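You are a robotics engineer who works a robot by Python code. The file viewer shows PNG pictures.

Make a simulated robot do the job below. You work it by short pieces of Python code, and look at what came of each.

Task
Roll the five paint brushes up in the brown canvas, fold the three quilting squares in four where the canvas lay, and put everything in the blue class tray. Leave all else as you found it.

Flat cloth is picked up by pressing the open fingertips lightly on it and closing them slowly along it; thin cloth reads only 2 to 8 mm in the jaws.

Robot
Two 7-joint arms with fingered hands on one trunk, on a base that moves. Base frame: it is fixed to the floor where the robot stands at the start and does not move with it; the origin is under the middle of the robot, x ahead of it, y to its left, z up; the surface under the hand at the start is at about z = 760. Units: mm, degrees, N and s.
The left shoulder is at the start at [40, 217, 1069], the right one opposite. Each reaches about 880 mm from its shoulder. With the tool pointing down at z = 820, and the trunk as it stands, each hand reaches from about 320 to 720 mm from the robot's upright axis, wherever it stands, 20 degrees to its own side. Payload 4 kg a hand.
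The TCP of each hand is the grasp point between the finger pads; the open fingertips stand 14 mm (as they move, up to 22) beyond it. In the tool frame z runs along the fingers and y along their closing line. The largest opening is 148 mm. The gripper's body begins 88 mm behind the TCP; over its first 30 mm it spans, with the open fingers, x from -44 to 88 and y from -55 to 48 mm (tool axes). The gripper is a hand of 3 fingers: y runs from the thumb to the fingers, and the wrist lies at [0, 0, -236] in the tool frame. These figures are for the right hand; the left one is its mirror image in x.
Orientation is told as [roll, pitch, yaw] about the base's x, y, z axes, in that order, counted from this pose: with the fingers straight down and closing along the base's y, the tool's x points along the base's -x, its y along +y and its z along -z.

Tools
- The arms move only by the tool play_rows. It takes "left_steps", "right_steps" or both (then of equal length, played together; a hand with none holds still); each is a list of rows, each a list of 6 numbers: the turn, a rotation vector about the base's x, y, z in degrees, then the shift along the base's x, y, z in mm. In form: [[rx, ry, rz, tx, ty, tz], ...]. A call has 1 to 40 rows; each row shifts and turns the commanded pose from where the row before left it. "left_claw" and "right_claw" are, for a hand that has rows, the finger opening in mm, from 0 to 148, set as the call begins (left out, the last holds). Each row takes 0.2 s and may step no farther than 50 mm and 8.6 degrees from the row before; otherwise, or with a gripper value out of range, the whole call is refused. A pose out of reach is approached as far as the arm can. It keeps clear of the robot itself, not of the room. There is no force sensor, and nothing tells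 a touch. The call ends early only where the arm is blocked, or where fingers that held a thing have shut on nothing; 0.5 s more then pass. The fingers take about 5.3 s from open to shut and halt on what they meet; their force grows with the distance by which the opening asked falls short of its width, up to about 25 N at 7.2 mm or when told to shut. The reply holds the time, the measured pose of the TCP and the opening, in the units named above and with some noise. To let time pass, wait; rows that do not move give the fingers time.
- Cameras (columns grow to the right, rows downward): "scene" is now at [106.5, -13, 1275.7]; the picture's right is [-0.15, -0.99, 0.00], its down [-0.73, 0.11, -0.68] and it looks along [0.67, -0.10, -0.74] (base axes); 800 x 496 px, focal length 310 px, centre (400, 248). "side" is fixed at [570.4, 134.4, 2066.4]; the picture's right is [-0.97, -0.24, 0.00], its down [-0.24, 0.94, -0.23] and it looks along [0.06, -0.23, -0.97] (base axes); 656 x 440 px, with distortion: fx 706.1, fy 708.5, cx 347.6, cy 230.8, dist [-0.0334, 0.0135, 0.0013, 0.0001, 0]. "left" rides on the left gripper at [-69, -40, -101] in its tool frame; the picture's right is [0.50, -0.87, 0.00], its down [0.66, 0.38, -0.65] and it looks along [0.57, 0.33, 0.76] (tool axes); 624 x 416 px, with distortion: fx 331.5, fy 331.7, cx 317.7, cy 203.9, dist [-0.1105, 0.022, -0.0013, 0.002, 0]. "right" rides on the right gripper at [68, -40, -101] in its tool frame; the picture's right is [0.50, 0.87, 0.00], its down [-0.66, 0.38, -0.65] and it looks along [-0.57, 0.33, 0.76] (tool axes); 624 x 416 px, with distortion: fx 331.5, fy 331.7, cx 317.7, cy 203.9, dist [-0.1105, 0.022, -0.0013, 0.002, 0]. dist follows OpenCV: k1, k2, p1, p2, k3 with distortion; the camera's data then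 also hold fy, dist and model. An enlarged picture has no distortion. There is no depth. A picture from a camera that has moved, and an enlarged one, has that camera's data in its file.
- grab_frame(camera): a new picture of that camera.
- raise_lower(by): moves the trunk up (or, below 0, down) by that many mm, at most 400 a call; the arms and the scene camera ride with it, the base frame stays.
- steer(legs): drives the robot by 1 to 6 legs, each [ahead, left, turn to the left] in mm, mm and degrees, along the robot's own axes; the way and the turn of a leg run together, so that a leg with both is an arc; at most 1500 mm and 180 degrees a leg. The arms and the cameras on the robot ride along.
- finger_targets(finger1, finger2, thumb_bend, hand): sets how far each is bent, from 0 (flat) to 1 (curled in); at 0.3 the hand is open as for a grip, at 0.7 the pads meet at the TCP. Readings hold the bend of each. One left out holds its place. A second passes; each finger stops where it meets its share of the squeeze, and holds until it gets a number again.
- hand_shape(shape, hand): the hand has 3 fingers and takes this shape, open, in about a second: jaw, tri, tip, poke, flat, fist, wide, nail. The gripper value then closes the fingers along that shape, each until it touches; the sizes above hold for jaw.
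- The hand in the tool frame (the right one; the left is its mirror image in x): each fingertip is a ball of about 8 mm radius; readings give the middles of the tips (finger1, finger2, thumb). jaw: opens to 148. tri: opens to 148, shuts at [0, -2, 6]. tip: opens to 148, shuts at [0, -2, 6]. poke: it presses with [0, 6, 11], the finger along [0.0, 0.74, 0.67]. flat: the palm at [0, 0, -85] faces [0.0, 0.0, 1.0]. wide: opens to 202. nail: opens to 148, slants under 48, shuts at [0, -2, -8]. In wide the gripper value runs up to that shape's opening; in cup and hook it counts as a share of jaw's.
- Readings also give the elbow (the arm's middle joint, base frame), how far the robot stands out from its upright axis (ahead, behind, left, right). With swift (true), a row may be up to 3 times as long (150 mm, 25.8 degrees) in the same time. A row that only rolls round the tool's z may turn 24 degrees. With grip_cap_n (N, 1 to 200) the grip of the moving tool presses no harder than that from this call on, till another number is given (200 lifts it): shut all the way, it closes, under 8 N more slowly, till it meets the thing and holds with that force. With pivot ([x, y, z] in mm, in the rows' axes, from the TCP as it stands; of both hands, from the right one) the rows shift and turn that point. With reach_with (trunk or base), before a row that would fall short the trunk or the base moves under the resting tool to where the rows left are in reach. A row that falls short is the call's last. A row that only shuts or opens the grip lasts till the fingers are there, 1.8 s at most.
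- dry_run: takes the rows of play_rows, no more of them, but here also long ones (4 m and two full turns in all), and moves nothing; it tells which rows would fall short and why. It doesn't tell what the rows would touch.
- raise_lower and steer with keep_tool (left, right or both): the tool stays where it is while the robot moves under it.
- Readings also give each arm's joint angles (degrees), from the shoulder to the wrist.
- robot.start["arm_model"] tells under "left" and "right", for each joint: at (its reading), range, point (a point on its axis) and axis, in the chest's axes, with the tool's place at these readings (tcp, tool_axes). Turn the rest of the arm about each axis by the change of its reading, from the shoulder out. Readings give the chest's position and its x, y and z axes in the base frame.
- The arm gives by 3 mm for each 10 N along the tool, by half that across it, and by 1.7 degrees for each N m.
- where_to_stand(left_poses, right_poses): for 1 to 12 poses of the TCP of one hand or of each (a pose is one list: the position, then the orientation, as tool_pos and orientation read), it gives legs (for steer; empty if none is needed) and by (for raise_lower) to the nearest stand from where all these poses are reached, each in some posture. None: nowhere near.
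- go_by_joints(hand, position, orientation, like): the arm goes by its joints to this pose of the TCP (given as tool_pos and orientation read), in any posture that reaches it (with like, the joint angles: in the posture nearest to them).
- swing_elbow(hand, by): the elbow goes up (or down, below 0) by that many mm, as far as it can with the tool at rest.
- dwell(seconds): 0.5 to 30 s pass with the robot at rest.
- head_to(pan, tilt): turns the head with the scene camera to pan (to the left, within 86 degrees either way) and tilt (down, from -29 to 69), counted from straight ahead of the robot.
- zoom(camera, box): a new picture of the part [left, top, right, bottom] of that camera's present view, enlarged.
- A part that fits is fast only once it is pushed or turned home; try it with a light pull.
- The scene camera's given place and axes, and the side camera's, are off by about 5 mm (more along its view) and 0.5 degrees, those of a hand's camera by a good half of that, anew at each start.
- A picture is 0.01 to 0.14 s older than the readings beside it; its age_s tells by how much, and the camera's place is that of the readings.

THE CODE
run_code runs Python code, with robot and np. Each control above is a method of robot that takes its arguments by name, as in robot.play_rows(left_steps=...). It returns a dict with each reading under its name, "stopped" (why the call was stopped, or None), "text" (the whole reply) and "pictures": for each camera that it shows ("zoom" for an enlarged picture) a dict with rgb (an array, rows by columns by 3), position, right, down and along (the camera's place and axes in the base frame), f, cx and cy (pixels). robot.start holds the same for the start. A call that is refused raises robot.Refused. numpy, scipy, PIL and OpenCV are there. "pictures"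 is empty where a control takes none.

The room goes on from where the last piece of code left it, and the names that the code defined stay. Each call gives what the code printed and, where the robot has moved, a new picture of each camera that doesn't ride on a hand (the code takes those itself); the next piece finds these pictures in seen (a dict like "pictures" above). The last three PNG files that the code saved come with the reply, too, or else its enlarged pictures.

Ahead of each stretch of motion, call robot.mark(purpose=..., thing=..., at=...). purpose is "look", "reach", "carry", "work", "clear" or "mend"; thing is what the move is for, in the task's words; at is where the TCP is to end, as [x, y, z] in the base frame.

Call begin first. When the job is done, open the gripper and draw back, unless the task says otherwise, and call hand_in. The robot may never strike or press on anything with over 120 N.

Request:
begin()

```text
The code runs in /workdir/runs/start0.
clock: 0.0
left_tool_pos: [431.6, 136.2, 984.4]
left_orientation: [0.0, -0.1, 0.0]
left_grip_width: 147.9
left_shape: jaw
left_bend: [0.3, 0.3, 0.3]
left_fingertips: [[-70.9, 41.3, 5.5], [71.5, 40.7, 6.1], [-0.6, -82.3, 5.8]]
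left_joint angles: [108.3, 34.4, -85.3, 110.3, -112.8, 122.0, -54.1]
left_elbow: [341.0, 398.0, 1171.0]
right_tool_pos: [437.3, -256.9, 924.6]
right_orientation: [0.1, 0.1, 0.1]
right_grip_width: 147.9
right_shape: jaw
right_bend: [0.3, 0.3, 0.3]
right_fingertips: [[70.6, 40.3, 6.4], [-71.1, 42.1, 5.7], [0.0, -82.5, 6.3]]
right_joint angles: [93.0, 51.6, -75.6, 114.3, -129.2, 131.5, 106.0]
right_elbow: [289.0, -485.0, 1090.0]
trunk travel left (down, up): [-238.0, 267.0]
robot x, y, heading: [-1.1, 0.7, -0.0]
stands out: [530.0, 280.0, 460.0, 560.0]
chest position: [4.7, -0.6, 1068.1]
chest axes: [[1.0, 0.0, -0.0044], [0.0, 1.0, 0.0006], [0.0044, -0.0006, 1.0]]
head pan, tilt: [-8.6, 47.2]
at 0 s; pictures: scene, side
```

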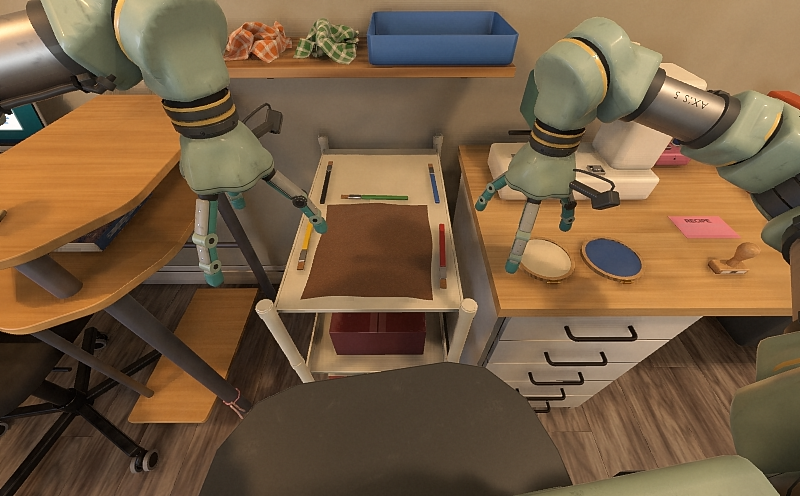

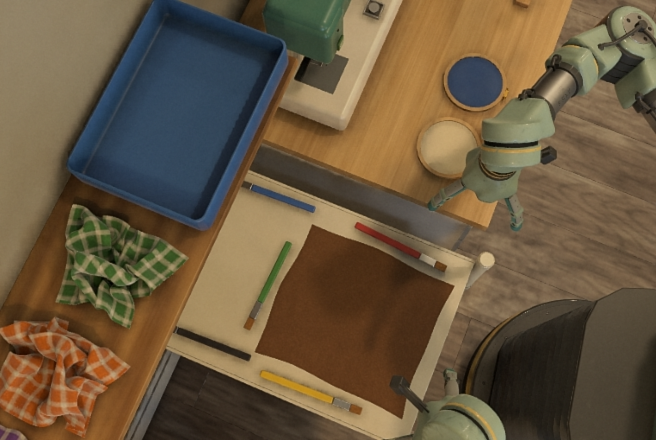

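```python
import json
print(robot.start.keys())
for k,v in robot.start.items():
    if k not in ('pictures','text'): print(k, v)
for k,p in robot.start['pictures'].items():
    print(k, {a:b for a,b in p.items() if a!='rgb'})
from PIL import Image
r=robot.zoom(camera='scene', box=[250,120,500,330])
print({a:b for a,b in r['pictures']['zoom'].items() if a!='rgb'}, r['pictures']['zoom']['rgb'].shape)
r2=robot.zoom(camera='scene', box=[130,0,530,110])
r3=robot.zoom(camera='side', box=[0,170,300,440])
```

```text
dict_keys(['stopped', 'text', 'clock', 'left_tool_pos', 'left_orientation', 'left_grip_width', 'left_shape', 'left_bend', 'left_fingertips', 'left_joint angles', 'left_elbow', 'right_tool_pos', 'right_orientation', 'right_grip_width', 'right_shape', 'right_bend', 'right_fingertips', 'right_joint angles', 'right_elbow', 'trunk travel left (down, up)', 'robot x, y, heading', 'stands out', 'chest position', 'chest axes', 'head pan, tilt', 'pictures', 'arm_model'])
stopped None
clock 0.0
left_tool_pos [431.6, 136.2, 984.4]
left_orientation [0.0, -0.1, 0.0]
left_grip_width 147.9
left_shape jaw
left_bend [0.3, 0.3, 0.3]
left_fingertips [[-70.9, 41.3, 5.5], [71.5, 40.7, 6.1], [-0.6, -82.3, 5.8]]
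left_joint angles [108.3, 34.4, -85.3, 110.3, -112.8, 122.0, -54.1]
left_elbow [341.0, 398.0, 1171.0]
right_tool_pos [437.3, -256.9, 924.6]
right_orientation [0.1, 0.1, 0.1]
right_grip_width 147.9
right_shape jaw
right_bend [0.3, 0.3, 0.3]
right_fingertips [[70.6, 40.3, 6.4], [-71.1, 42.1, 5.7], [0.0, -82.5, 6.3]]
right_joint angles [93.0, 51.6, -75.6, 114.3, -129.2, 131.5, 106.0]
right_elbow [289.0, -485.0, 1090.0]
trunk travel left (down, up) [-238.0, 267.0]
robot x, y, heading [-1.1, 0.7, -0.0]
stands out [530.0, 280.0, 460.0, 560.0]
chest position [4.7, -0.6, 1068.1]
chest axes [[1.0, 0.0, -0.0044], [0.0, 1.0, 0.0006], [0.0044, -0.0006, 1.0]]
head pan, tilt [-8.6, 47.2]
arm_model {'left': {'at': [108.32, 34.41, -85.29, 110.26, -112.77, 122.0, -54.12], 'range': [[-66.0, 170.0], [-23.0, 147.0], [-147.0, 147.0], [2.0, 144.0], [-164.0, 164.0], [-164.0, 164.0], [-172.0, 172.0]], 'point': [[35.3, 147.0, 0.9], [35.3, 217.2, 0.9], [121.0, 279.1, 29.6], [336.2, 398.9, 104.5], [381.8, 320.3, 128.0], [420.6, 137.7, 156.4], [421.2, 137.6, 101.4]], 'axis': [[0.0, -1.0, 0.0006], [-0.3185, 0.0005, 0.9479], [-0.782, -0.5653, -0.2625], [0.3614, -0.0682, -0.9299], [-0.2055, 0.967, -0.1508], [0.5022, 0.7026, 0.5041], [-0.01, 0.0016, 1.0]], 'slides': [False, False, False, False, False, False, False], 'tcp': [423.0, 137.3, -79.2], 'tool_axes': [[-1.0, -0.0004, -0.01], [-0.0004, 1.0, -0.0016], [0.01, -0.0016, -1.0]]}, 'right': {'at': [93.01, 51.62, -75.61, 114.34, -129.23, 131.46, 106.02], 'range': [[-66.0, 170.0], [-23.0, 147.0], [-147.0, 147.0], [2.0, 144.0], [-164.0, 164.0], [-164.0, 164.0], [-172.0, 172.0]], 'point': [[35.3, -145.8, 1.1], [35.3, -216.0, 1.1], [103.2, -301.9, 5.0], [284.1, -484.2, 22.9], [347.8, -420.7, 49.8], [427.6, -256.2, 97.1], [427.9, -256.1, 42.1]], 'axis': [[0.0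, -1.0, 0.0006], [0.0569, -0.0006, -0.9984], [0.6199, -0.7838, 0.0358], [-0.2497, -0.1538, 0.956], [0.4222, 0.8712, 0.2504], [-0.2366, 0.8327, -0.5007], [0.0069, 0.0014, -1.0]], 'slides': [False, False, False, False, False, False, False], 'tcp': [429.2, -255.8, -138.6], 'tool_axes': [[-1.0, -0.0013, -0.0069], [-0.0014, 1.0, 0.0013], [0.0069, 0.0014, -1.0]]}}
scene {'position': array([ 106.5,  -13. , 1275.7]), 'right': array([-1.504e-01, -9.886e-01,  1.000e-04]), 'down': array([-0.7288,  0.1108, -0.6757]), 'along': array([ 0.668 , -0.1017, -0.7371]), 'f': 310.0, 'cx': 400.0, 'cy': 248.0, 'age_s': 0.044}
right {'position': array([ 370. , -296.1, 1026.9]), 'right': array([-0.4992,  0.8666,  0.0042]), 'down': array([0.6575, 0.3756, 0.6532]), 'along': array([ 0.5645,  0.3287, -0.7572]), 'f': 331.5, 'cx': 317.7, 'cy': 203.9, 'fy': 331.7, 'dist': array([-0.1105,  0.022 , -0.0013,  0.002 ,  0.    ]), 'model': 'radial', 'age_s': 0.034}
left {'position': array([ 499.4,   97.9, 1085.6]), 'right': array([-5.018e-01, -8.650e-01, -4.000e-04]), 'down': array([-0.6547,  0.3794,  0.6538]), 'along': array([-0.5654,  0.3283, -0.7567]), 'f': 331.5, 'cx': 317.7, 'cy': 203.9, 'fy': 331.7, 'dist': array([-0.1105,  0.022 , -0.0013,  0.002 ,  0.    ]), 'model': 'radial', 'age_s': 0.027}
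side {'position': array([ 570.4,  134.4, 2066.4]), 'right': array([-0.9701, -0.2429,  0.    ]), 'down': array([-0.2362,  0.9433, -0.2334]), 'along': array([ 0.0567, -0.2264, -0.9724]), 'f': 706.1, 'cx': 347.6, 'cy': 230.8, 'fy': 708.5, 'dist': array([-0.0334,  0.0135,  0.0013,  0.0001,  0.    ]), 'model': 'radial', 'age_s': 0.077}
{'position': array([ 106.5,  -13. , 1275.7]), 'right': array([-1.504e-01, -9.886e-01,  1.000e-04]), 'down': array([-0.7288,  0.1108, -0.6757]), 'along': array([ 0.668 , -0.1017, -0.7371]), 'f': 732.1, 'cx': 459.0, 'cy': 302.3, 'age_s': 0.044} (496, 800, 3)
at 0 s; pictures: 002_zoom.png, 003_zoom.png, 004_zoom.png
```

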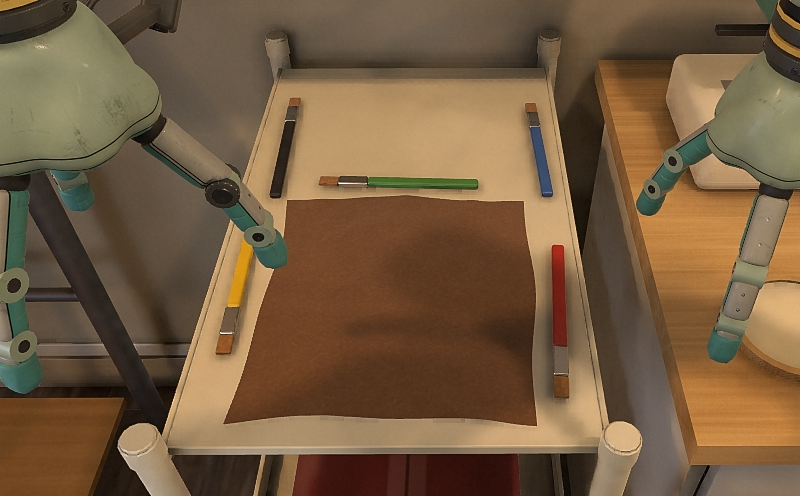

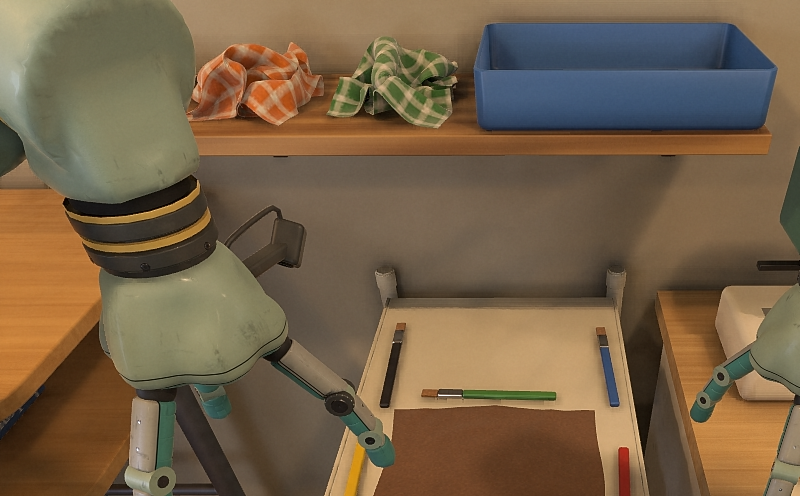

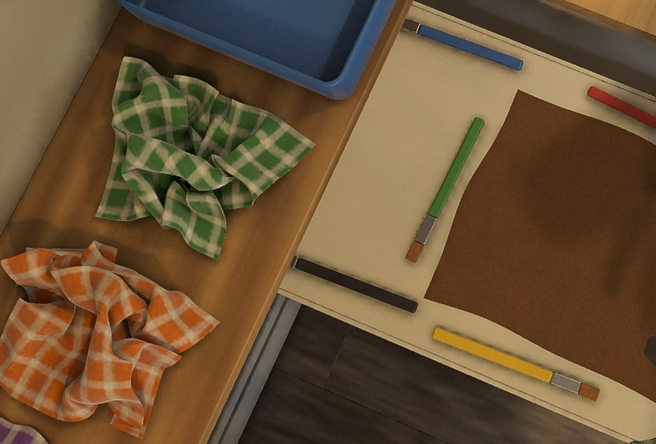

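```python
import cv2, numpy as np
from PIL import Image
from scipy.spatial.transform import Rotation as Rot
def ray(p,u,v):
    fx=p['f']; fy=p.get('fy',fx)
    if p.get('dist') is not None and np.any(p.get('dist')):
        K=np.array([[fx,0,p['cx']],[0,fy,p['cy']],[0,0,1.]])
        x,y=cv2.undistortPoints(np.array([[[u,v]]],float),K,np.array(p['dist'],float))[0,0]
    else:
        x=(u-p['cx'])/fx; y=(v-p['cy'])/fy
    d=np.array(p['along'])+x*np.array(p['right'])+y*np.array(p['down'])
    return np.array(p['position'],float), d/np.linalg.norm(d)
def onz(p,u,v,z):
    o,d=ray(p,u,v); return o+d*(z-o[2])/d[2]
def proj(p,X):
    X=np.array(X,float)-p['position']
    c=np.array([X@p['right'],X@p['down'],X@p['along']])
    fx=p['f']; fy=p.get('fy',fx)
    K=np.array([[fx,0,p['cx']],[0,fy,p['cy']],[0,0,1.]])
    d=np.array(p['dist'],float) if p.get('dist') is not None else np.zeros(5)
    return cv2.projectPoints(c.reshape(1,3),np.zeros(3),np.zeros(3),K,d)[0].ravel()
def tri(*obs):
    A=np.zeros((3,3));b=np.zeros(3);R=[]
    for p,u,v in obs:
        o,d=ray(p,u,v);M=np.eye(3)-np.outer(d,d);A+=M;b+=M@o;R.append((o,M))
    X=np.linalg.solve(A,b)
    return X.round(1),[round(float(np.linalg.norm(M@(X-o))),1) for o,M in R]
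def save(p,name,s=1):
    im=Image.fromarray(np.asarray(p['rgb']).astype(np.uint8))
    if s!=1: im=im.resize((int(im.width*s),int(im.height*s)),Image.LANCZOS)
    im.save(name)
def grab(c):
    return robot.grab_frame(camera=c)['pictures'][c]
def zoom(c,box):
    return robot.zoom(camera=c,box=list(box))['pictures']['zoom']
np.set_printoptions(suppress=True,precision=1,linewidth=160)
S0=robot.start['pictures']
zs=r['pictures']['zoom']; zsh=r2['pictures']['zoom']; zsd=r3['pictures']['zoom']
save(S0['left'],'l.png',1.5); save(S0['right'],'r.png',1.5)
zc=zoom('side',[150,160,510,440]); save(zc,'c.png',1.5)
```

```text
at 0 s; pictures: l.png, r.png, c.png
```

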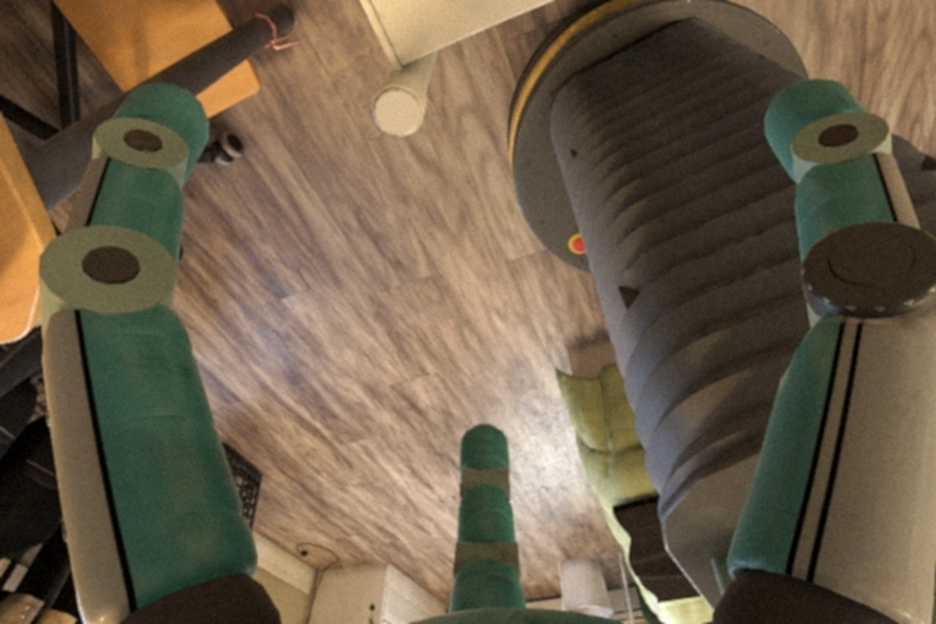

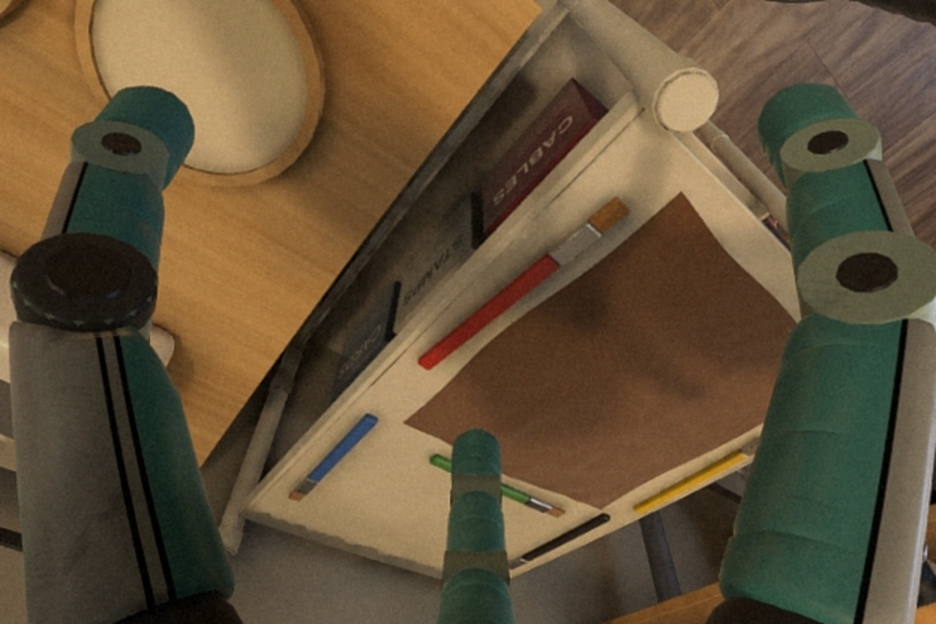

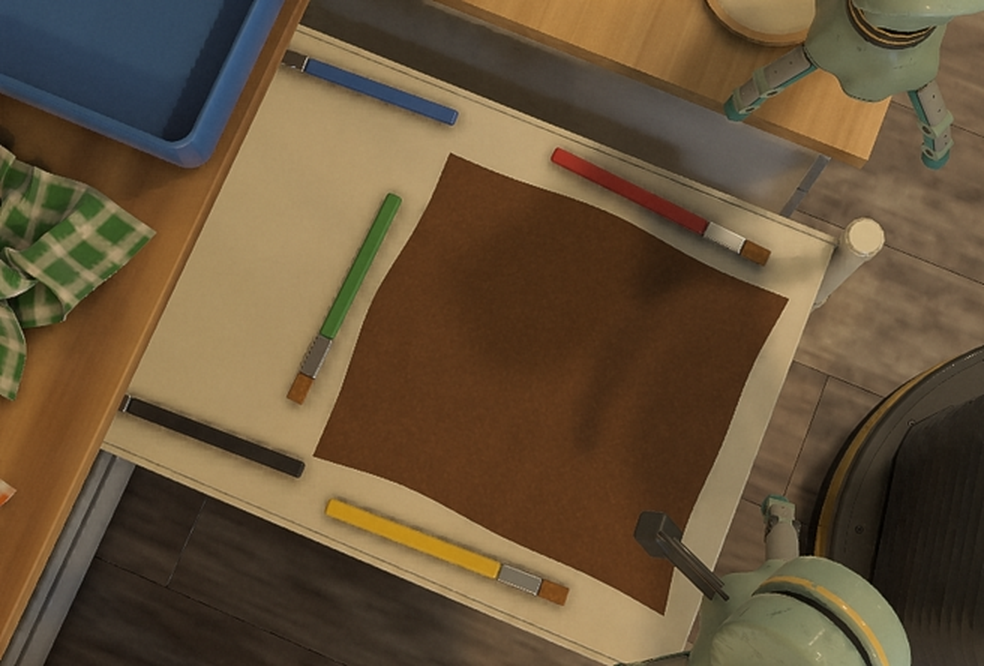

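```python
R0=S0['right']
def T(name,*o): print(name,*tri(*o))
T('canvas FR',(zs,523,201),(zc,450/1.5,153/1.5),(R0,404/1.5,423/1.5))
T('canvas NR',(zs,537,426),(zc,788/1.5,298/1.5),(R0,682/1.5,191/1.5))
T('canvas FL',(zs,287,200),(zc,314/1.5,456/1.5),(R0,602/1.5,508/1.5))
T('canvas NL',(zs,224,423),(zc,664/1.5,614/1.5))
T('red end',(zs,558,246),(zc,554/1.5,155/1.5),(R0,424/1.5,364/1.5))
T('red tip',(zs,562,396),(zc,768/1.5,257/1.5),(R0,623/1.5,205/1.5))
T('blue end',(zs,547,195),(zc,456/1.5,118/1.5),(R0,372/1.5,418/1.5))
T('green end',(zs,478,183),(zc,395/1.5,196/1.5),(R0,432/1.5,459/1.5))
T('green tip',(zs,319,181),(zc,295/1.5,402/1.5))
T('black end',(zs,275,196),(zc,303/1.5,469/1.5))
T('yellow tip',(zs,223,353),(zc,567/1.5,596/1.5))
T('post NR',(zs,623,437),(zc,864/1.5,237/1.5),(R0,686/1.5,100/1.5))
sd=S0['side'];sc=S0['scene']
T('tray front left top',(zsh,478,70),(sd,207,226))
T('tray front right top',(zsh,775,68),(sd,287,43))
T('tray back left top',(zsh,487,25),(sd,68,163))
T('green corner',(zsh,441,127),(zsd,314,145))
T('green corner2',(zsh,328,113),(zsd,219,259))
T('orange corner',(zsh,279,124),(zsd,218,322))
```

```text
canvas FR [ 713.9 -170.3  762.3] [6.3, 5.2, 3.1]
canvas NR [ 426.9 -121.   762.2] [5.7, 4.9, 1.4]
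canvas FL [754.3  86.6 762.2] [7.7, 5.6, 3.2]
canvas NL [469.5 135.7 756.5] [5.8, 5.8]
red end [ 632.9 -189.   765.7] [6.1, 6.0, 2.4]
red tip [ 450.1 -148.   766.9] [5.2, 4.6, 1.9]
blue end [ 716.5 -198.4  765.5] [5.6, 4.8, 3.5]
green end [ 747.2 -125.6  766.5] [6.7, 5.9, 3.4]
green tip [782.3  49.9 757.8] [5.9, 5.9]
black end [762.3  98.2 758.2] [5.5, 5.5]
yellow tip [543.6 140.6 759.3] [5.8, 5.8]
post NR [ 384.1 -175.4  797.9] [5.4, 5.3, 0.4]
tray front left top [ 818.4  -53.9 1110.5] [6.6, 6.6]
tray front right top [ 783.  -346.7 1110.9] [2.0, 2.0]
tray back left top [1041.3  -89.2 1106.2] [0.5, 0.5]
green corner [ 846.8  -12.1 1054.3] [7.5, 7.5]
green corner2 [ 896.4  106.6 1059.1] [6.2, 6.2]
orange corner [ 882.   158.1 1055. ] [6.4, 6.4]
at 0 s; pictures: none, as the robot has not moved
```

```python
from PIL import ImageDraw
R_ref=np.diag([-1.,1,-1])
def Rtool(o): return Rot.from_euler('xyz',o,degrees=True).as_matrix()@R_ref
def tips(st,h): 
    return np.array(st[h+'_tool_pos'])+np.array(st[h+'_fingertips'])@Rtool(st[h+'_orientation']).T
st=robot.start
def overlay(p,pts,name,s=1,rad=None):
    im=Image.fromarray(np.asarray(p['rgb']).astype(np.uint8)); im=im.resize((int(im.width*s),int(im.height*s)),Image.LANCZOS); d=ImageDraw.Draw(im)
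    for X in pts:
        u,v=proj(p,X); u=(u+.5)*s-.5; v=(v+.5)*s-.5
        d.line([u-4,v,u+4,v],fill='red'); d.line([u,v-4,u,v+4],fill='red')
        if rad:
            rr=rad*p['f']*s/((np.array(X)-p['position'])@p['along']); d.ellipse([u-rr,v-rr,u+rr,v+rr],outline='yellow')
    im.save(name)
TP=np.vstack([tips(st,'left'),tips(st,'right')]);print(TP)
za=zoom('scene',[185,180,345,295]); zb=zoom('scene',[455,185,595,285]); zd=zoom('side',[415,175,535,245])
overlay(za,TP,'a.png',1,8);overlay(zb,TP,'b.png',1,8);overlay(zd,TP,'c.png',1,8)
for z in (za,zb,zd): print([proj(z,X) for X in TP])
```

```text
[[ 502.5  177.5  979. ]
 [ 360.1  176.9  978.2]
 [ 432.2   53.9  978.6]
 [ 366.6 -216.7  918.4]
 [ 508.3 -214.7  918.8]
 [ 437.4 -339.4  918.2]]
[array([267.8, 100.1]), array([164.8, 428.1]), array([624.1, 202.4]), array([1456. ,  378.8]), array([1318.7,  113.9]), array([1686.7,  201. ])]
[array([-1041.7,    90.3]), array([-1160.2,   467.5]), array([-631.9,  208. ]), array([324.8, 410.8]), array([166.9, 106.2]), array([590.1, 206.3])]
[array([-163.1, 1478.8]), array([ 351.1, 1610. ]), array([ 185.7, 1093.2]), array([551.4, 286.2]), array([100.8, 184.4]), array([ 404.3, -130.9])]
at 0 s; pictures: a.png, b.png, c.png
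```

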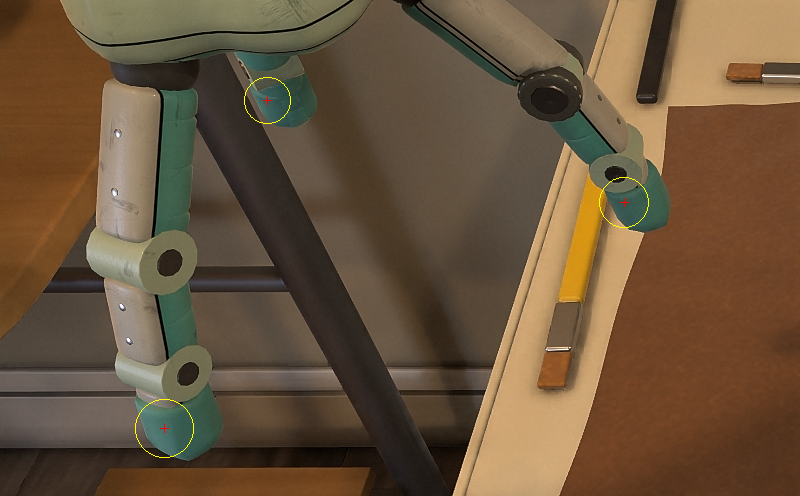

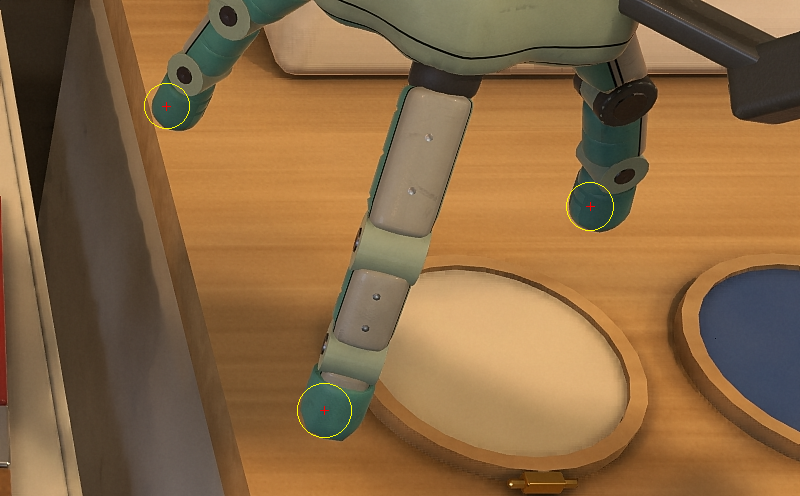

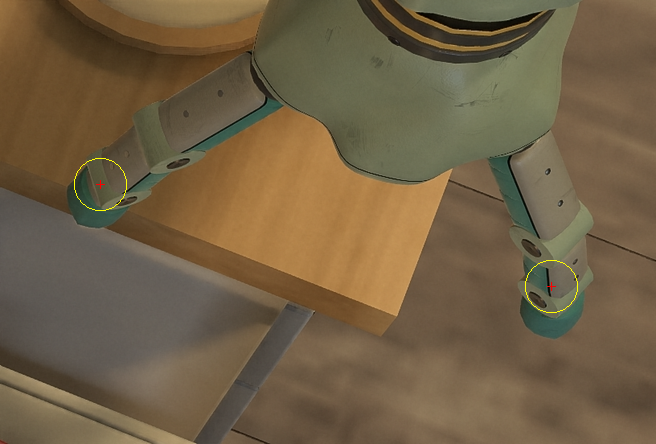

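```python
from scipy.optimize import least_squares
CAL={k:np.zeros(6) for k in ('scene','side','left','right')}
def fix(p,cam,c=None):
    c=CAL[cam] if c is None else c
    q=dict(p); B=np.array([p['right'],p['down'],p['along']],float).T
    U,_,Vt=np.linalg.svd(B);B=U@Vt
    q['position']=np.array(p['position'],float)+B@c[3:]
    B=B@Rot.from_rotvec(np.radians(c[:3])).as_matrix()
    q['right'],q['down'],q['along']=B.T
    return q
k=1.5
OBS=[ # each: list of (cam,pic,u,v), known point or None, same-z group
([('scene',zs,523,201),('side',zc,450/k,153/k),('right',R0,404/k,423/k)],None,1),
([('scene',zs,537,426),('side',zc,788/k,298/k),('right',R0,682/k,191/k)],None,1),
([('scene',zs,287,200),('side',zc,314/k,456/k),('right',R0,602/k,508/k)],None,1),
([('scene',zs,224,423),('side',zc,664/k,614/k)],None,1),
([('scene',zs,558,246),('side',zc,554/k,155/k),('right',R0,424/k,364/k)],None,0),
([('scene',zs,562,396),('side',zc,768/k,257/k),('right',R0,623/k,205/k)],None,0),
([('scene',zs,547,195),('side',zc,456/k,118/k),('right',R0,372/k,418/k)],None,0),
([('scene',zs,478,183),('side',zc,395/k,196/k),('right',R0,432/k,459/k)],None,0),
([('scene',zs,623,437),('side',zc,864/k,237/k),('right',R0,686/k,100/k)],None,0),
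([('scene',zsh,441,127),('side',zsd,314,145)],None,0),
([('scene',zsh,328,113),('side',zsd,219,259)],None,0),
([('scene',zsh,279,124),('side',zsd,218,322)],None,0),
([('scene',zs,138,440),('left',S0['left'],398/k,111/k)],None,0),
([('scene',za,287,100)],TP[0],0),([('scene',za,181,428)],TP[1],0),([('scene',za,642,203)],TP[2],0),
([('scene',zb,335,411),('side',zd,552,305)],TP[3],0),([('scene',zb,178,105),('side',zd,97,199)],TP[4],0),([('scene',zb,601,205)],TP[5],0),
]
def BA(OBS):
    cams=list(CAL); X0=[tri(*[(fix(p,c),u,v) for c,p,u,v in o])[0] if K is None else np.array(K) for o,K,g in OBS]
    def res(x):
        C={c:x[6*i:6*i+6] for i,c in enumerate(cams)}; X=x[25:].reshape(-1,3); r=[]
        for c in cams:
            s=(0.4,4) if c in('scene','side') else (0.25,2.2)
            r+=list(C[c][:3]/s[0])+list(C[c][3:]/s[1])
        for (o,K,g),Xi in zip(OBS,X):
            for c,p,u,v in o:
                oo,d=ray(fix(p,c,C[c]),u,v); e=Xi-oo; r+=list((e-d*(e@d))/1.0)
            if K is not None: r+=list((Xi-K)/1.2)
            if g: r.append((Xi[2]-x[24])/0.7)
        return np.array(r)
    s=least_squares(res,np.r_[np.concatenate([CAL[c] for c in cams]),760,np.ravel(X0)],loss='soft_l1')
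    for i,c in enumerate(cams): CAL[c]=s.x[6*i:6*i+6]; print(c,np.round(CAL[c],2).tolist())
    print('z',s.x[24],'cost',s.cost); return s.x[25:].reshape(-1,3)
X=BA(OBS)
for (o,K,g),x in zip(OBS,X): print(x, tri(*[(fix(p,c),u,v) for c,p,u,v in o])[1] if len(o)>1 else x-K)
```

```text
scene [0.23, -0.17, -0.09, -3.05, 1.96, -2.56]
side [0.06, 0.04, 0.04, 0.36, -4.45, 3.14]
left [-0.0, -0.0, -0.0, -0.04, 0.03, 0.01]
right [0.16, -0.07, 0.1, -0.3, -1.95, 3.14]
z 760.7004843785061 cost 9.77820902431918
[ 715.  -171.4  760.7] [0.3, 0.4, 0.2]
[ 427.7 -122.4  760.7] [0.4, 0.5, 0.4]
[755.   85.7 760.6] [0.2, 0.6, 0.8]
[468.8 134.5 760.7] [0.1, 0.1]
[ 633.9 -190.1  764.3] [0.6, 0.6, 0.4]
[ 450.9 -149.3  765.7] [0.5, 0.4, 0.6]
[ 717.6 -199.6  764. ] [1.1, 0.8, 0.5]
[ 748.3 -126.5  764.9] [0.1, 0.3, 0.5]
[ 385.  -176.8  796.7] [0.6, 0.6, 0.4]
[ 845.1  -11.8 1058.9] [1.7, 1.7]
[ 893.8  106.4 1063.8] [0.0, 0.0]
[ 879.2  157.6 1059.6] [0.1, 0.1]
[436.4 187.4 798.2] [0.0, 0.0]
[502.6 177.3 979. ] [ 0.1 -0.2  0. ]
[359.5 177.6 978.1] [-0.6  0.7 -0.1]
[432.1  53.6 978.4] [-0.1 -0.3 -0.2]
[ 366.4 -216.4  918.5] [0.3, 0.3]
[ 508.9 -214.9  919.4] [0.4, 0.4]
[ 437.9 -339.5  918.7] [ 0.5 -0.1  0.5]
at 0 s; pictures: none, as the robot has not moved
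```

```python
def G(c): return fix(grab(c),c)
def Z(c,box): return fix(zoom(c,box),c)
def projN(p,X):
    X=np.asarray(X,float)-p['position']; c=np.stack([X@p['right'],X@p['down'],X@p['along']],-1)
    x=c[...,0]/c[...,2]; y=c[...,1]/c[...,2]
    if p.get('dist') is not None:
        k1,k2,p1,p2,k3=p['dist']; r2=x*x+y*y; s=1+k1*r2+k2*r2*r2+k3*r2**3
        x,y=x*s+2*p1*x*y+p2*(r2+2*x*x), y*s+p1*(r2+2*y*y)+2*p2*x*y
    return np.stack([p['f']*x+p['cx'],p.get('fy',p['f'])*y+p['cy']],-1)
# cart frame: a = away from the robot, b = to the left
TH=-9.0; O=np.array([591.,-18.,0]); 
EA=np.array([np.cos(np.radians(TH)),np.sin(np.radians(TH)),0]); EB=np.array([-EA[1],EA[0],0]); EZ=np.array([0,0,1.])
def W(a,b,z): return O+np.multiply.outer(a,EA)+np.multiply.outer(b,EB)+np.multiply.outer(z,EZ)
def C(X): X=np.array(X,float)-O; return np.stack([X@EA,X@EB,X[...,2]],-1)
def ortho(p,z,ar,br,s=2,name=None,grid=50,pts=()):
    a=np.arange(ar[1],ar[0],-1/s); b=np.arange(br[1],br[0],-1/s); A,B=np.meshgrid(a,b,indexing='ij')
    uv=projN(p,W(A,B,np.full_like(A,z))).astype(np.float32)
    im=Image.fromarray(cv2.remap(np.asarray(p['rgb']).astype(np.uint8),uv[...,0],uv[...,1],cv2.INTER_CUBIC)); d=ImageDraw.Draw(im,'RGBA')
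    if grid:
        for x in range(int(np.ceil(ar[0]/grid))*grid,int(ar[1])+1,grid):
            y=(ar[1]-x)*s; d.line([0,y,im.width,y],fill=(0,255,255,70)); d.text((2,y+1),str(x),fill=(0,255,255,255))
        for x in range(int(np.ceil(br[0]/grid))*grid,int(br[1])+1,grid):
            y=(br[1]-x)*s; d.line([y,0,y,im.height],fill=(0,255,255,70)); d.text((y+2,1),str(x),fill=(0,255,255,255))
    for q in pts:
        u,v=(br[1]-q[1])*s,(ar[1]-q[0])*s; d.ellipse([u-3,v-3,u+3,v+3],outline='red')
    if name: im.save(name)
    return im
def hcat(ims,name):
    im=Image.new('RGB',(sum(i.width for i in ims)+6*(len(ims)-1),max(i.height for i in ims))); x=0
    for i in ims: im.paste(i,(x,0)); x+=i.width+6
    im.save(name)
hcat([ortho(fix(zs,'scene'),764,(-200,420),(-210,210),1.6),ortho(fix(zc,'side'),764,(-200,420),(-210,210),1.6)],'a.png')
zt=Z('side',[40,0,330,240]); zt2=Z('scene',[350,0,540,90]); save(zt,'b.png'); save(zt2,'c.png')
```

```text
at 0 s; pictures: a.png, b.png, c.png
```

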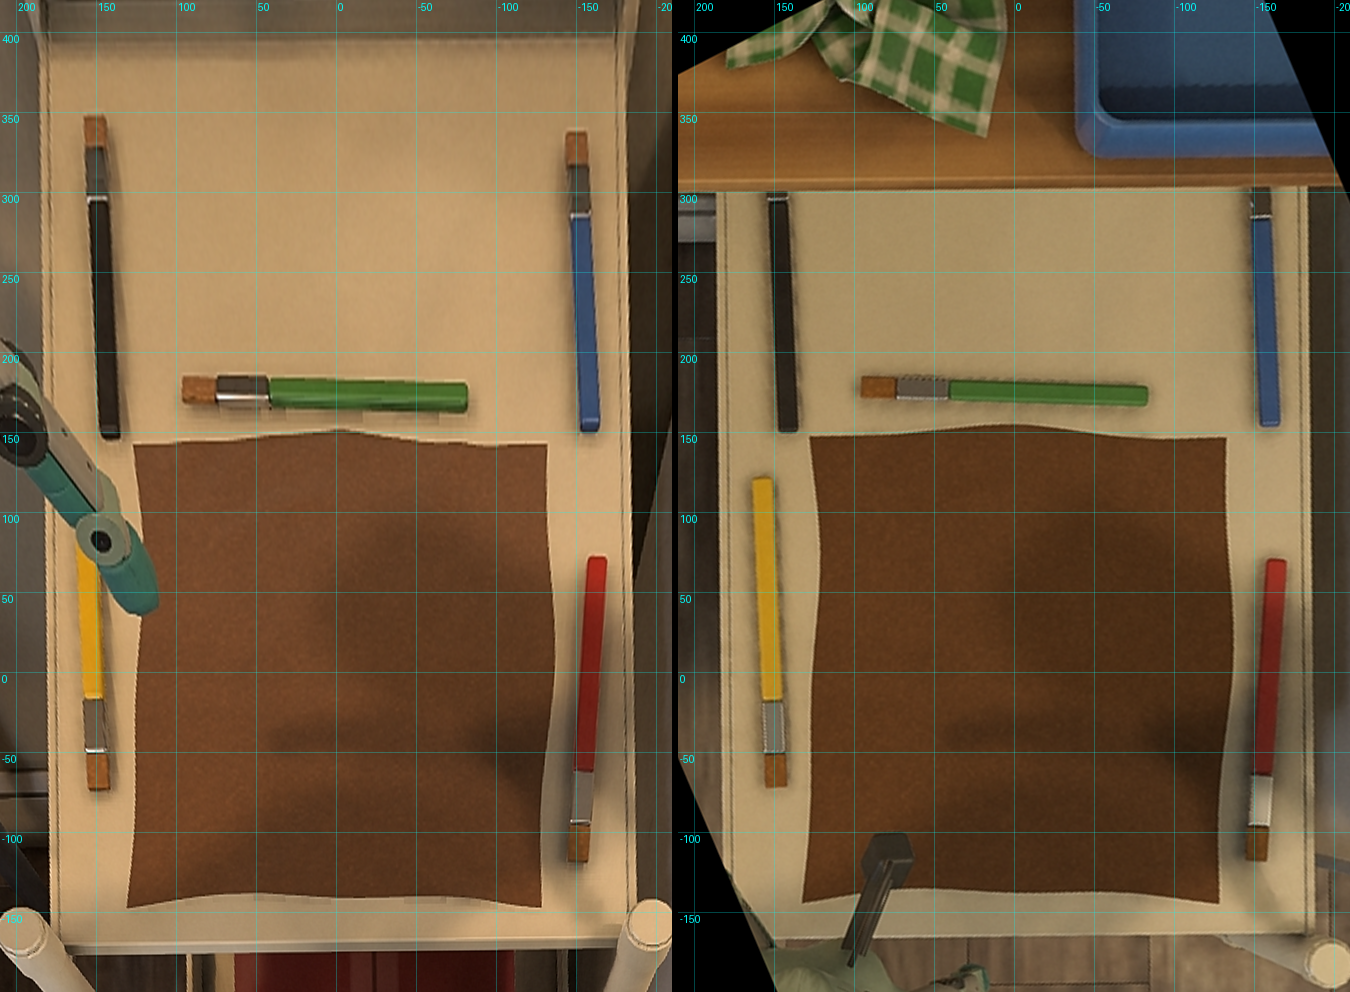

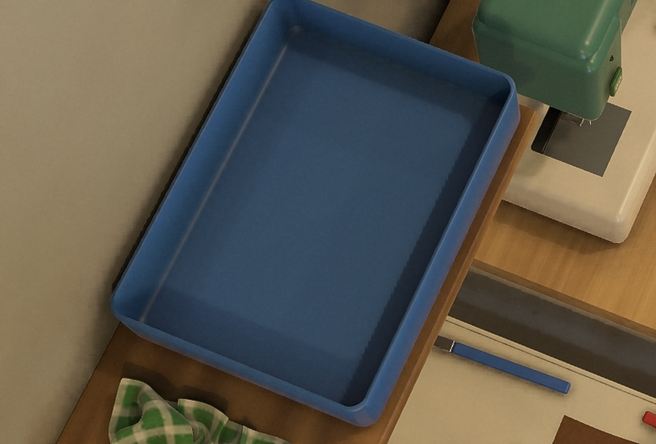

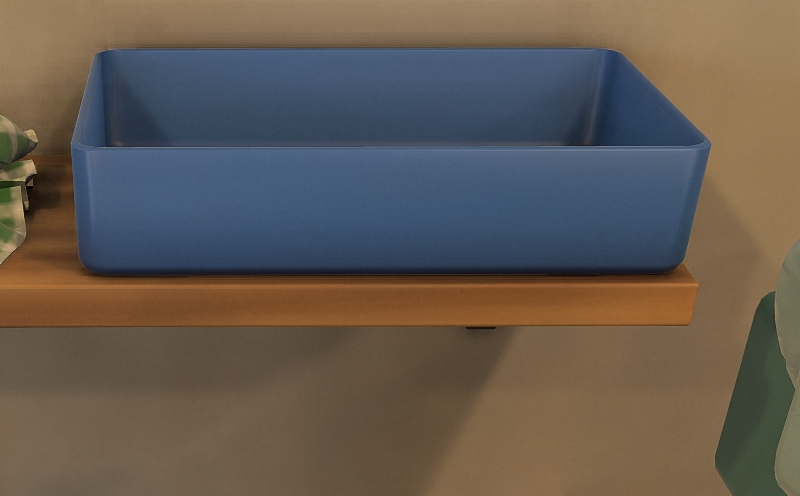

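```python
def TC(name,*o):
    X,e=tri(*o); print(name,X,'cart',C(X),e); return X
TC('tray FL top',(zt,362,410),(zt2,80,147))
TC('tray FR top',(zt,514,79),(zt2,708,145))
TC('tray BL top',(zt,113,309),(zt2,100,52))
TC('shelf FR top',(zt,533,107),(zt2,699,283))
for u,v in [(0,288),(350,286),(699,283)]: print('shelf top edge',C(onz(zt2,u,v,1052)))
for u,v in [(0,326),(690,325)]: print('shelf bottom edge',C(onz(zt2,u,v,1032)))
scf=fix(sc,'scene'); sdf=fix(sd,'side')
TC('desk R corner',(scf,498,307),(fix(zd,'side'),397,316))
z1=Z('scene',[330,180,440,212]); z2=Z('scene',[400,215,490,320]); z3=Z('right',[250,30,470,270]); 
save(z1,'a.png');save(z2,'b.png');save(z3,'c.png')
```

```text
tray FL top [ 825.8  -56.2 1113.3] cart [ 237.9   -1.  1113.3] [0.9, 0.9]
tray FR top [ 787.1 -349.1 1113.1] cart [ 245.5 -296.3 1113.1] [1.9, 1.9]
tray BL top [1036.   -85.7 1112. ] cart [ 450.1    2.7 1112. ] [2.1, 2.1]
shelf FR top [ 777.1 -356.3 1057.2] cart [ 236.7 -305.  1057.2] [1.6, 1.6]
shelf top edge [ 242.6   45.1 1052. ]
shelf top edge [ 246.6 -131.3 1052. ]
shelf top edge [ 252.1 -308.5 1052. ]
shelf bottom edge [ 249.6   48.4 1032. ]
shelf bottom edge [ 253.2 -309.5 1032. ]
desk R corner [ 390.9 -243.1  766.3] cart [-162.4 -253.6  766.3] [2.5, 2.5]
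at 0 s; pictures: a.png, b.png, c.png
```

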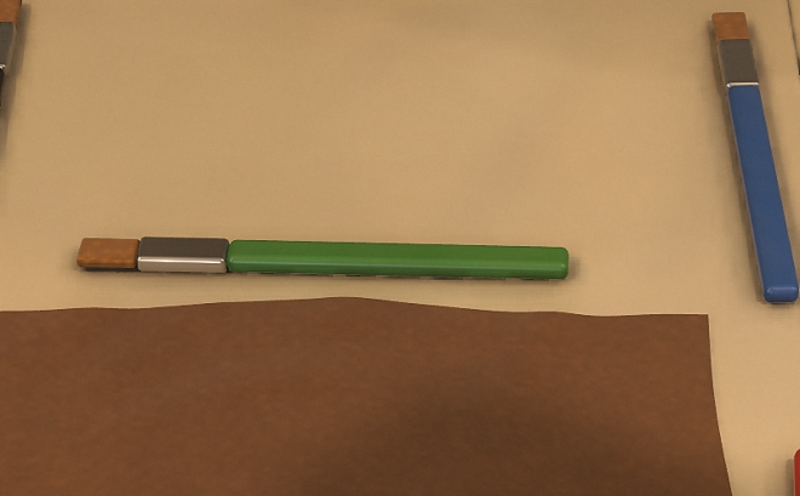

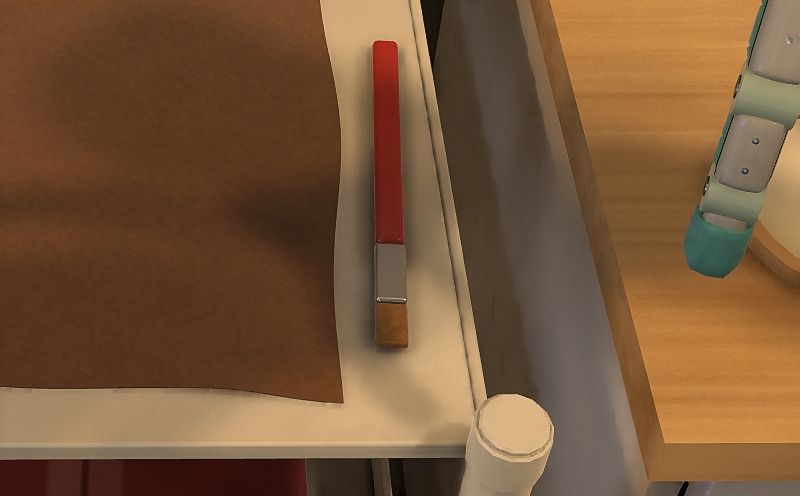

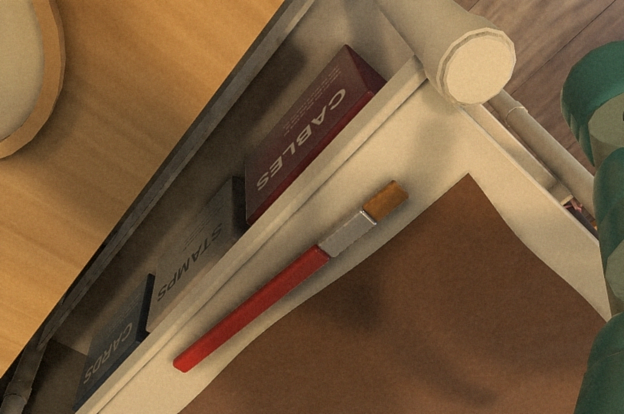

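```python
AM=robot.start['arm_model']
def FK(h,q,chest,caxes):
    m=AM[h]; R=np.eye(3); t=np.zeros(3); P=[]
    for i in range(7):
        p=np.array(m['point'][i]); a=np.array(m['axis'][i]); a=a/np.linalg.norm(a)
        P.append(R@p+t)
        Ri=Rot.from_rotvec(a*np.radians(q[i]-m['at'][i])).as_matrix()
        t=t+R@(p-Ri@p); R=R@Ri
    P.append(R@np.array(m['tcp'])+t)
    B=np.array(caxes).T
    return np.array(P)@B.T+np.array(chest), B@R@np.array(m['tool_axes']).T
pts=[]
for h in ('left','right'):
    P,R=FK(h,st[h+'_joint angles'],st['chest position'],st['chest axes']); print(P,R); pts+=list(P[[3,4,5,6]])
    print('upper',np.linalg.norm(P[3]-P[1]),'fore',np.linalg.norm(P[5]-P[3]))
overlay(scf,pts,'a.png',1.5,60); overlay(sdf,pts,'b.png',1.5,60)
for n,(u,v) in dict(foot=(240,412),wheel=(145,468),board1=(128,420),board2=(208,421),drawer=(548,410)).items(): print(n,C(onz(scf,u,v,0 if n!='board' else 60)))
for u,v in [(466,385),(480,340),(520,308),(565,298)]: print('base rim',onz(sdf,u,v,150),onz(sdf,u,v,300))
L0=fix(S0['left'],'left')
TC('foot ribbon',(scf,236,404),(L0,272/1.5,33/1.5))
TC('board corner',(scf,208,421),(L0,260/1.5,91/1.5))
```

```text
[[  40.   146.4 1068.9]
 [  40.   216.6 1069. ]
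 [ 125.9  278.5 1097.3]
 [ 341.4  398.2 1171.3]
 [ 387.1  319.5 1194.5]
 [ 425.9  136.9 1222.5]
 [ 426.2  136.8 1167.5]
 [ 427.3  136.7  986.9]] [[-1. -0.  0.]
 [-0.  1. -0.]
 [-0. -0. -1.]]
upper 366.4564760419157 fore 279.3613127504485
[[  40.  -146.4 1069. ]
 [  40.  -216.6 1068.9]
 [ 108.  -302.5 1072.5]
 [ 289.  -484.7 1089.4]
 [ 352.8 -421.3 1116.1]
 [ 432.9 -256.8 1163.2]
 [ 432.9 -256.7 1108.2]
 [ 433.2 -256.2  927.5]] [[-1. -0.  0.]
 [-0.  1.  0.]
 [-0.  0. -1.]]
upper 366.4826145500361 fore 279.43200185678506
foot [-149.3  539.3    0. ]
wheel [-325.1  798.9    0. ]
board1 [-180.   945.1    0. ]
board2 [-180.7  646.8    0. ]
drawer [-132.  -622.5    0. ]
base rim [275.7  12.1 150. ] [298.8  21.3 300. ]
base rim [ 263.3 -112.8  150. ] [287.4 -93.8 300. ]
base rim [ 174.5 -223.6  150. ] [ 205.6 -195.9  300. ]
base rim [  59.7 -280.3  150. ] [  99.8 -248.2  300. ]
foot ribbon [526.8 520.6  91.9] cart [-147.7  521.9   91.9] [2.5, 2.5]
board corner [462.5 573.4 163.4] cart [-219.4  564.   163.4] [7.6, 7.6]
at 0 s; pictures: a.png, b.png
```

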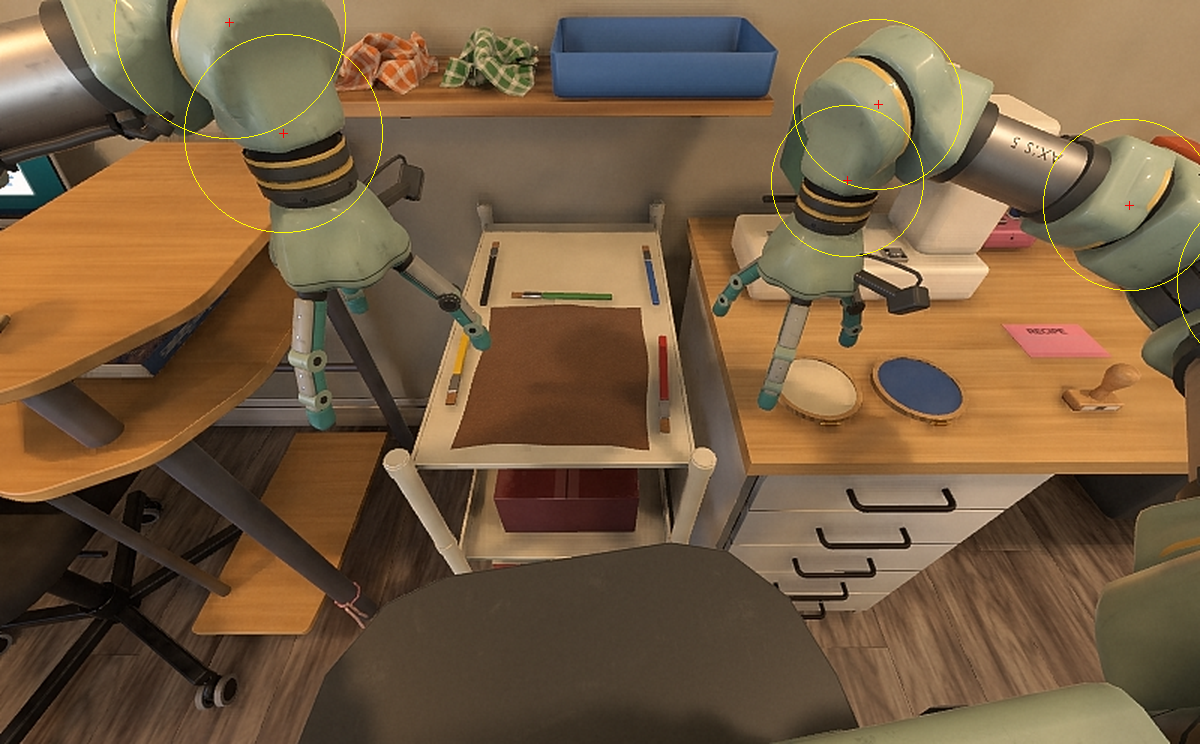

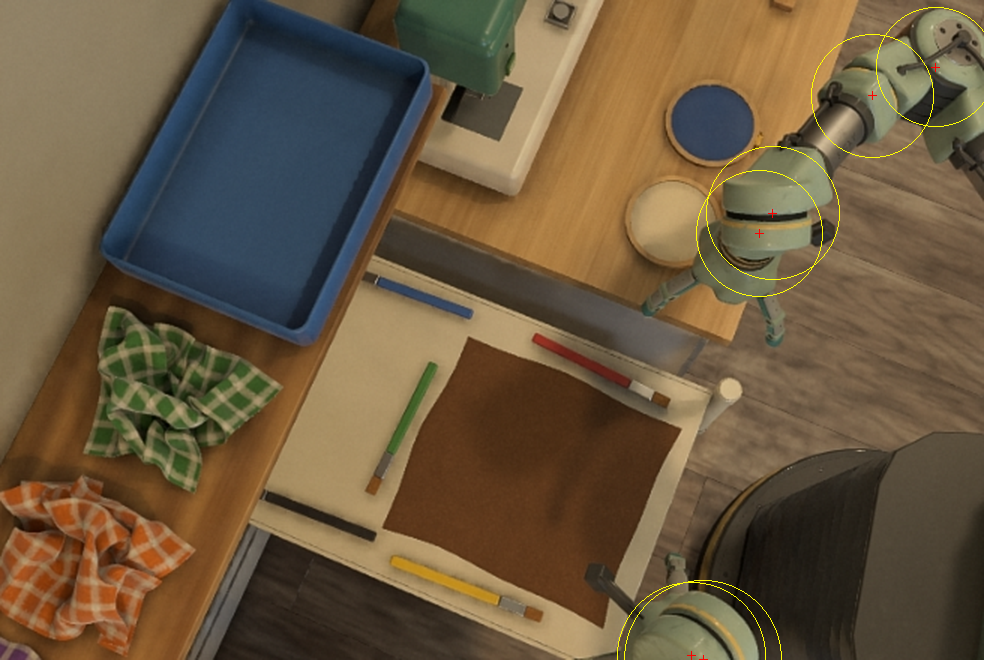

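```python
zr=Z('right',[250,100,400,200]); zs2=Z('scene',[425,235,475,266]); zs3=Z('side',[385,225,445,265])
print(C(zr['position']),C(zs2['position']),C(zs3['position']))
hcat([ortho(p,760,(-60,20),(-205,-125),5,grid=10) for p in (zr,zs2,zs3)],'a.png')
zl=Z('scene',[275,235,325,266]); zl2=Z('side',[270,370,340,417])
hcat([ortho(p,760,(-30,50),(120,200),5,grid=10) for p in (zl,zl2)],'b.png')
for u,v in [(178,160),(135,205),(60,250),(0,268),(160,95)]: print([C(onz(scf,u,v,z)) for z in (850,900,950)])
```

```text
[-174.2 -309.1 1023.2] [-482.5  -67.8 1276.3] [ -42.5  142.5 2064.4]
[array([211.2, 503.2, 850. ]), array([129.9, 436.2, 900. ]), array([ 48.5, 369.3, 950. ])]
[array([ 32.6, 507.3, 850. ]), array([-27.8, 439.8, 900. ]), array([-88.3, 372.3, 950. ])]
[array([-98.9, 569.9, 850. ]), array([-143.9,  495.1,  900. ]), array([-188.9,  420.3,  950. ])]
[array([-142.7,  643.7,  850. ]), array([-182.5,  560.3,  900. ]), array([-222.4,  476.8,  950. ])]
[array([623. , 770.6, 850. ]), array([493.4, 672.2, 900. ]), array([363.7, 573.9, 950. ])]
at 0 s; pictures: a.png, b.png
```

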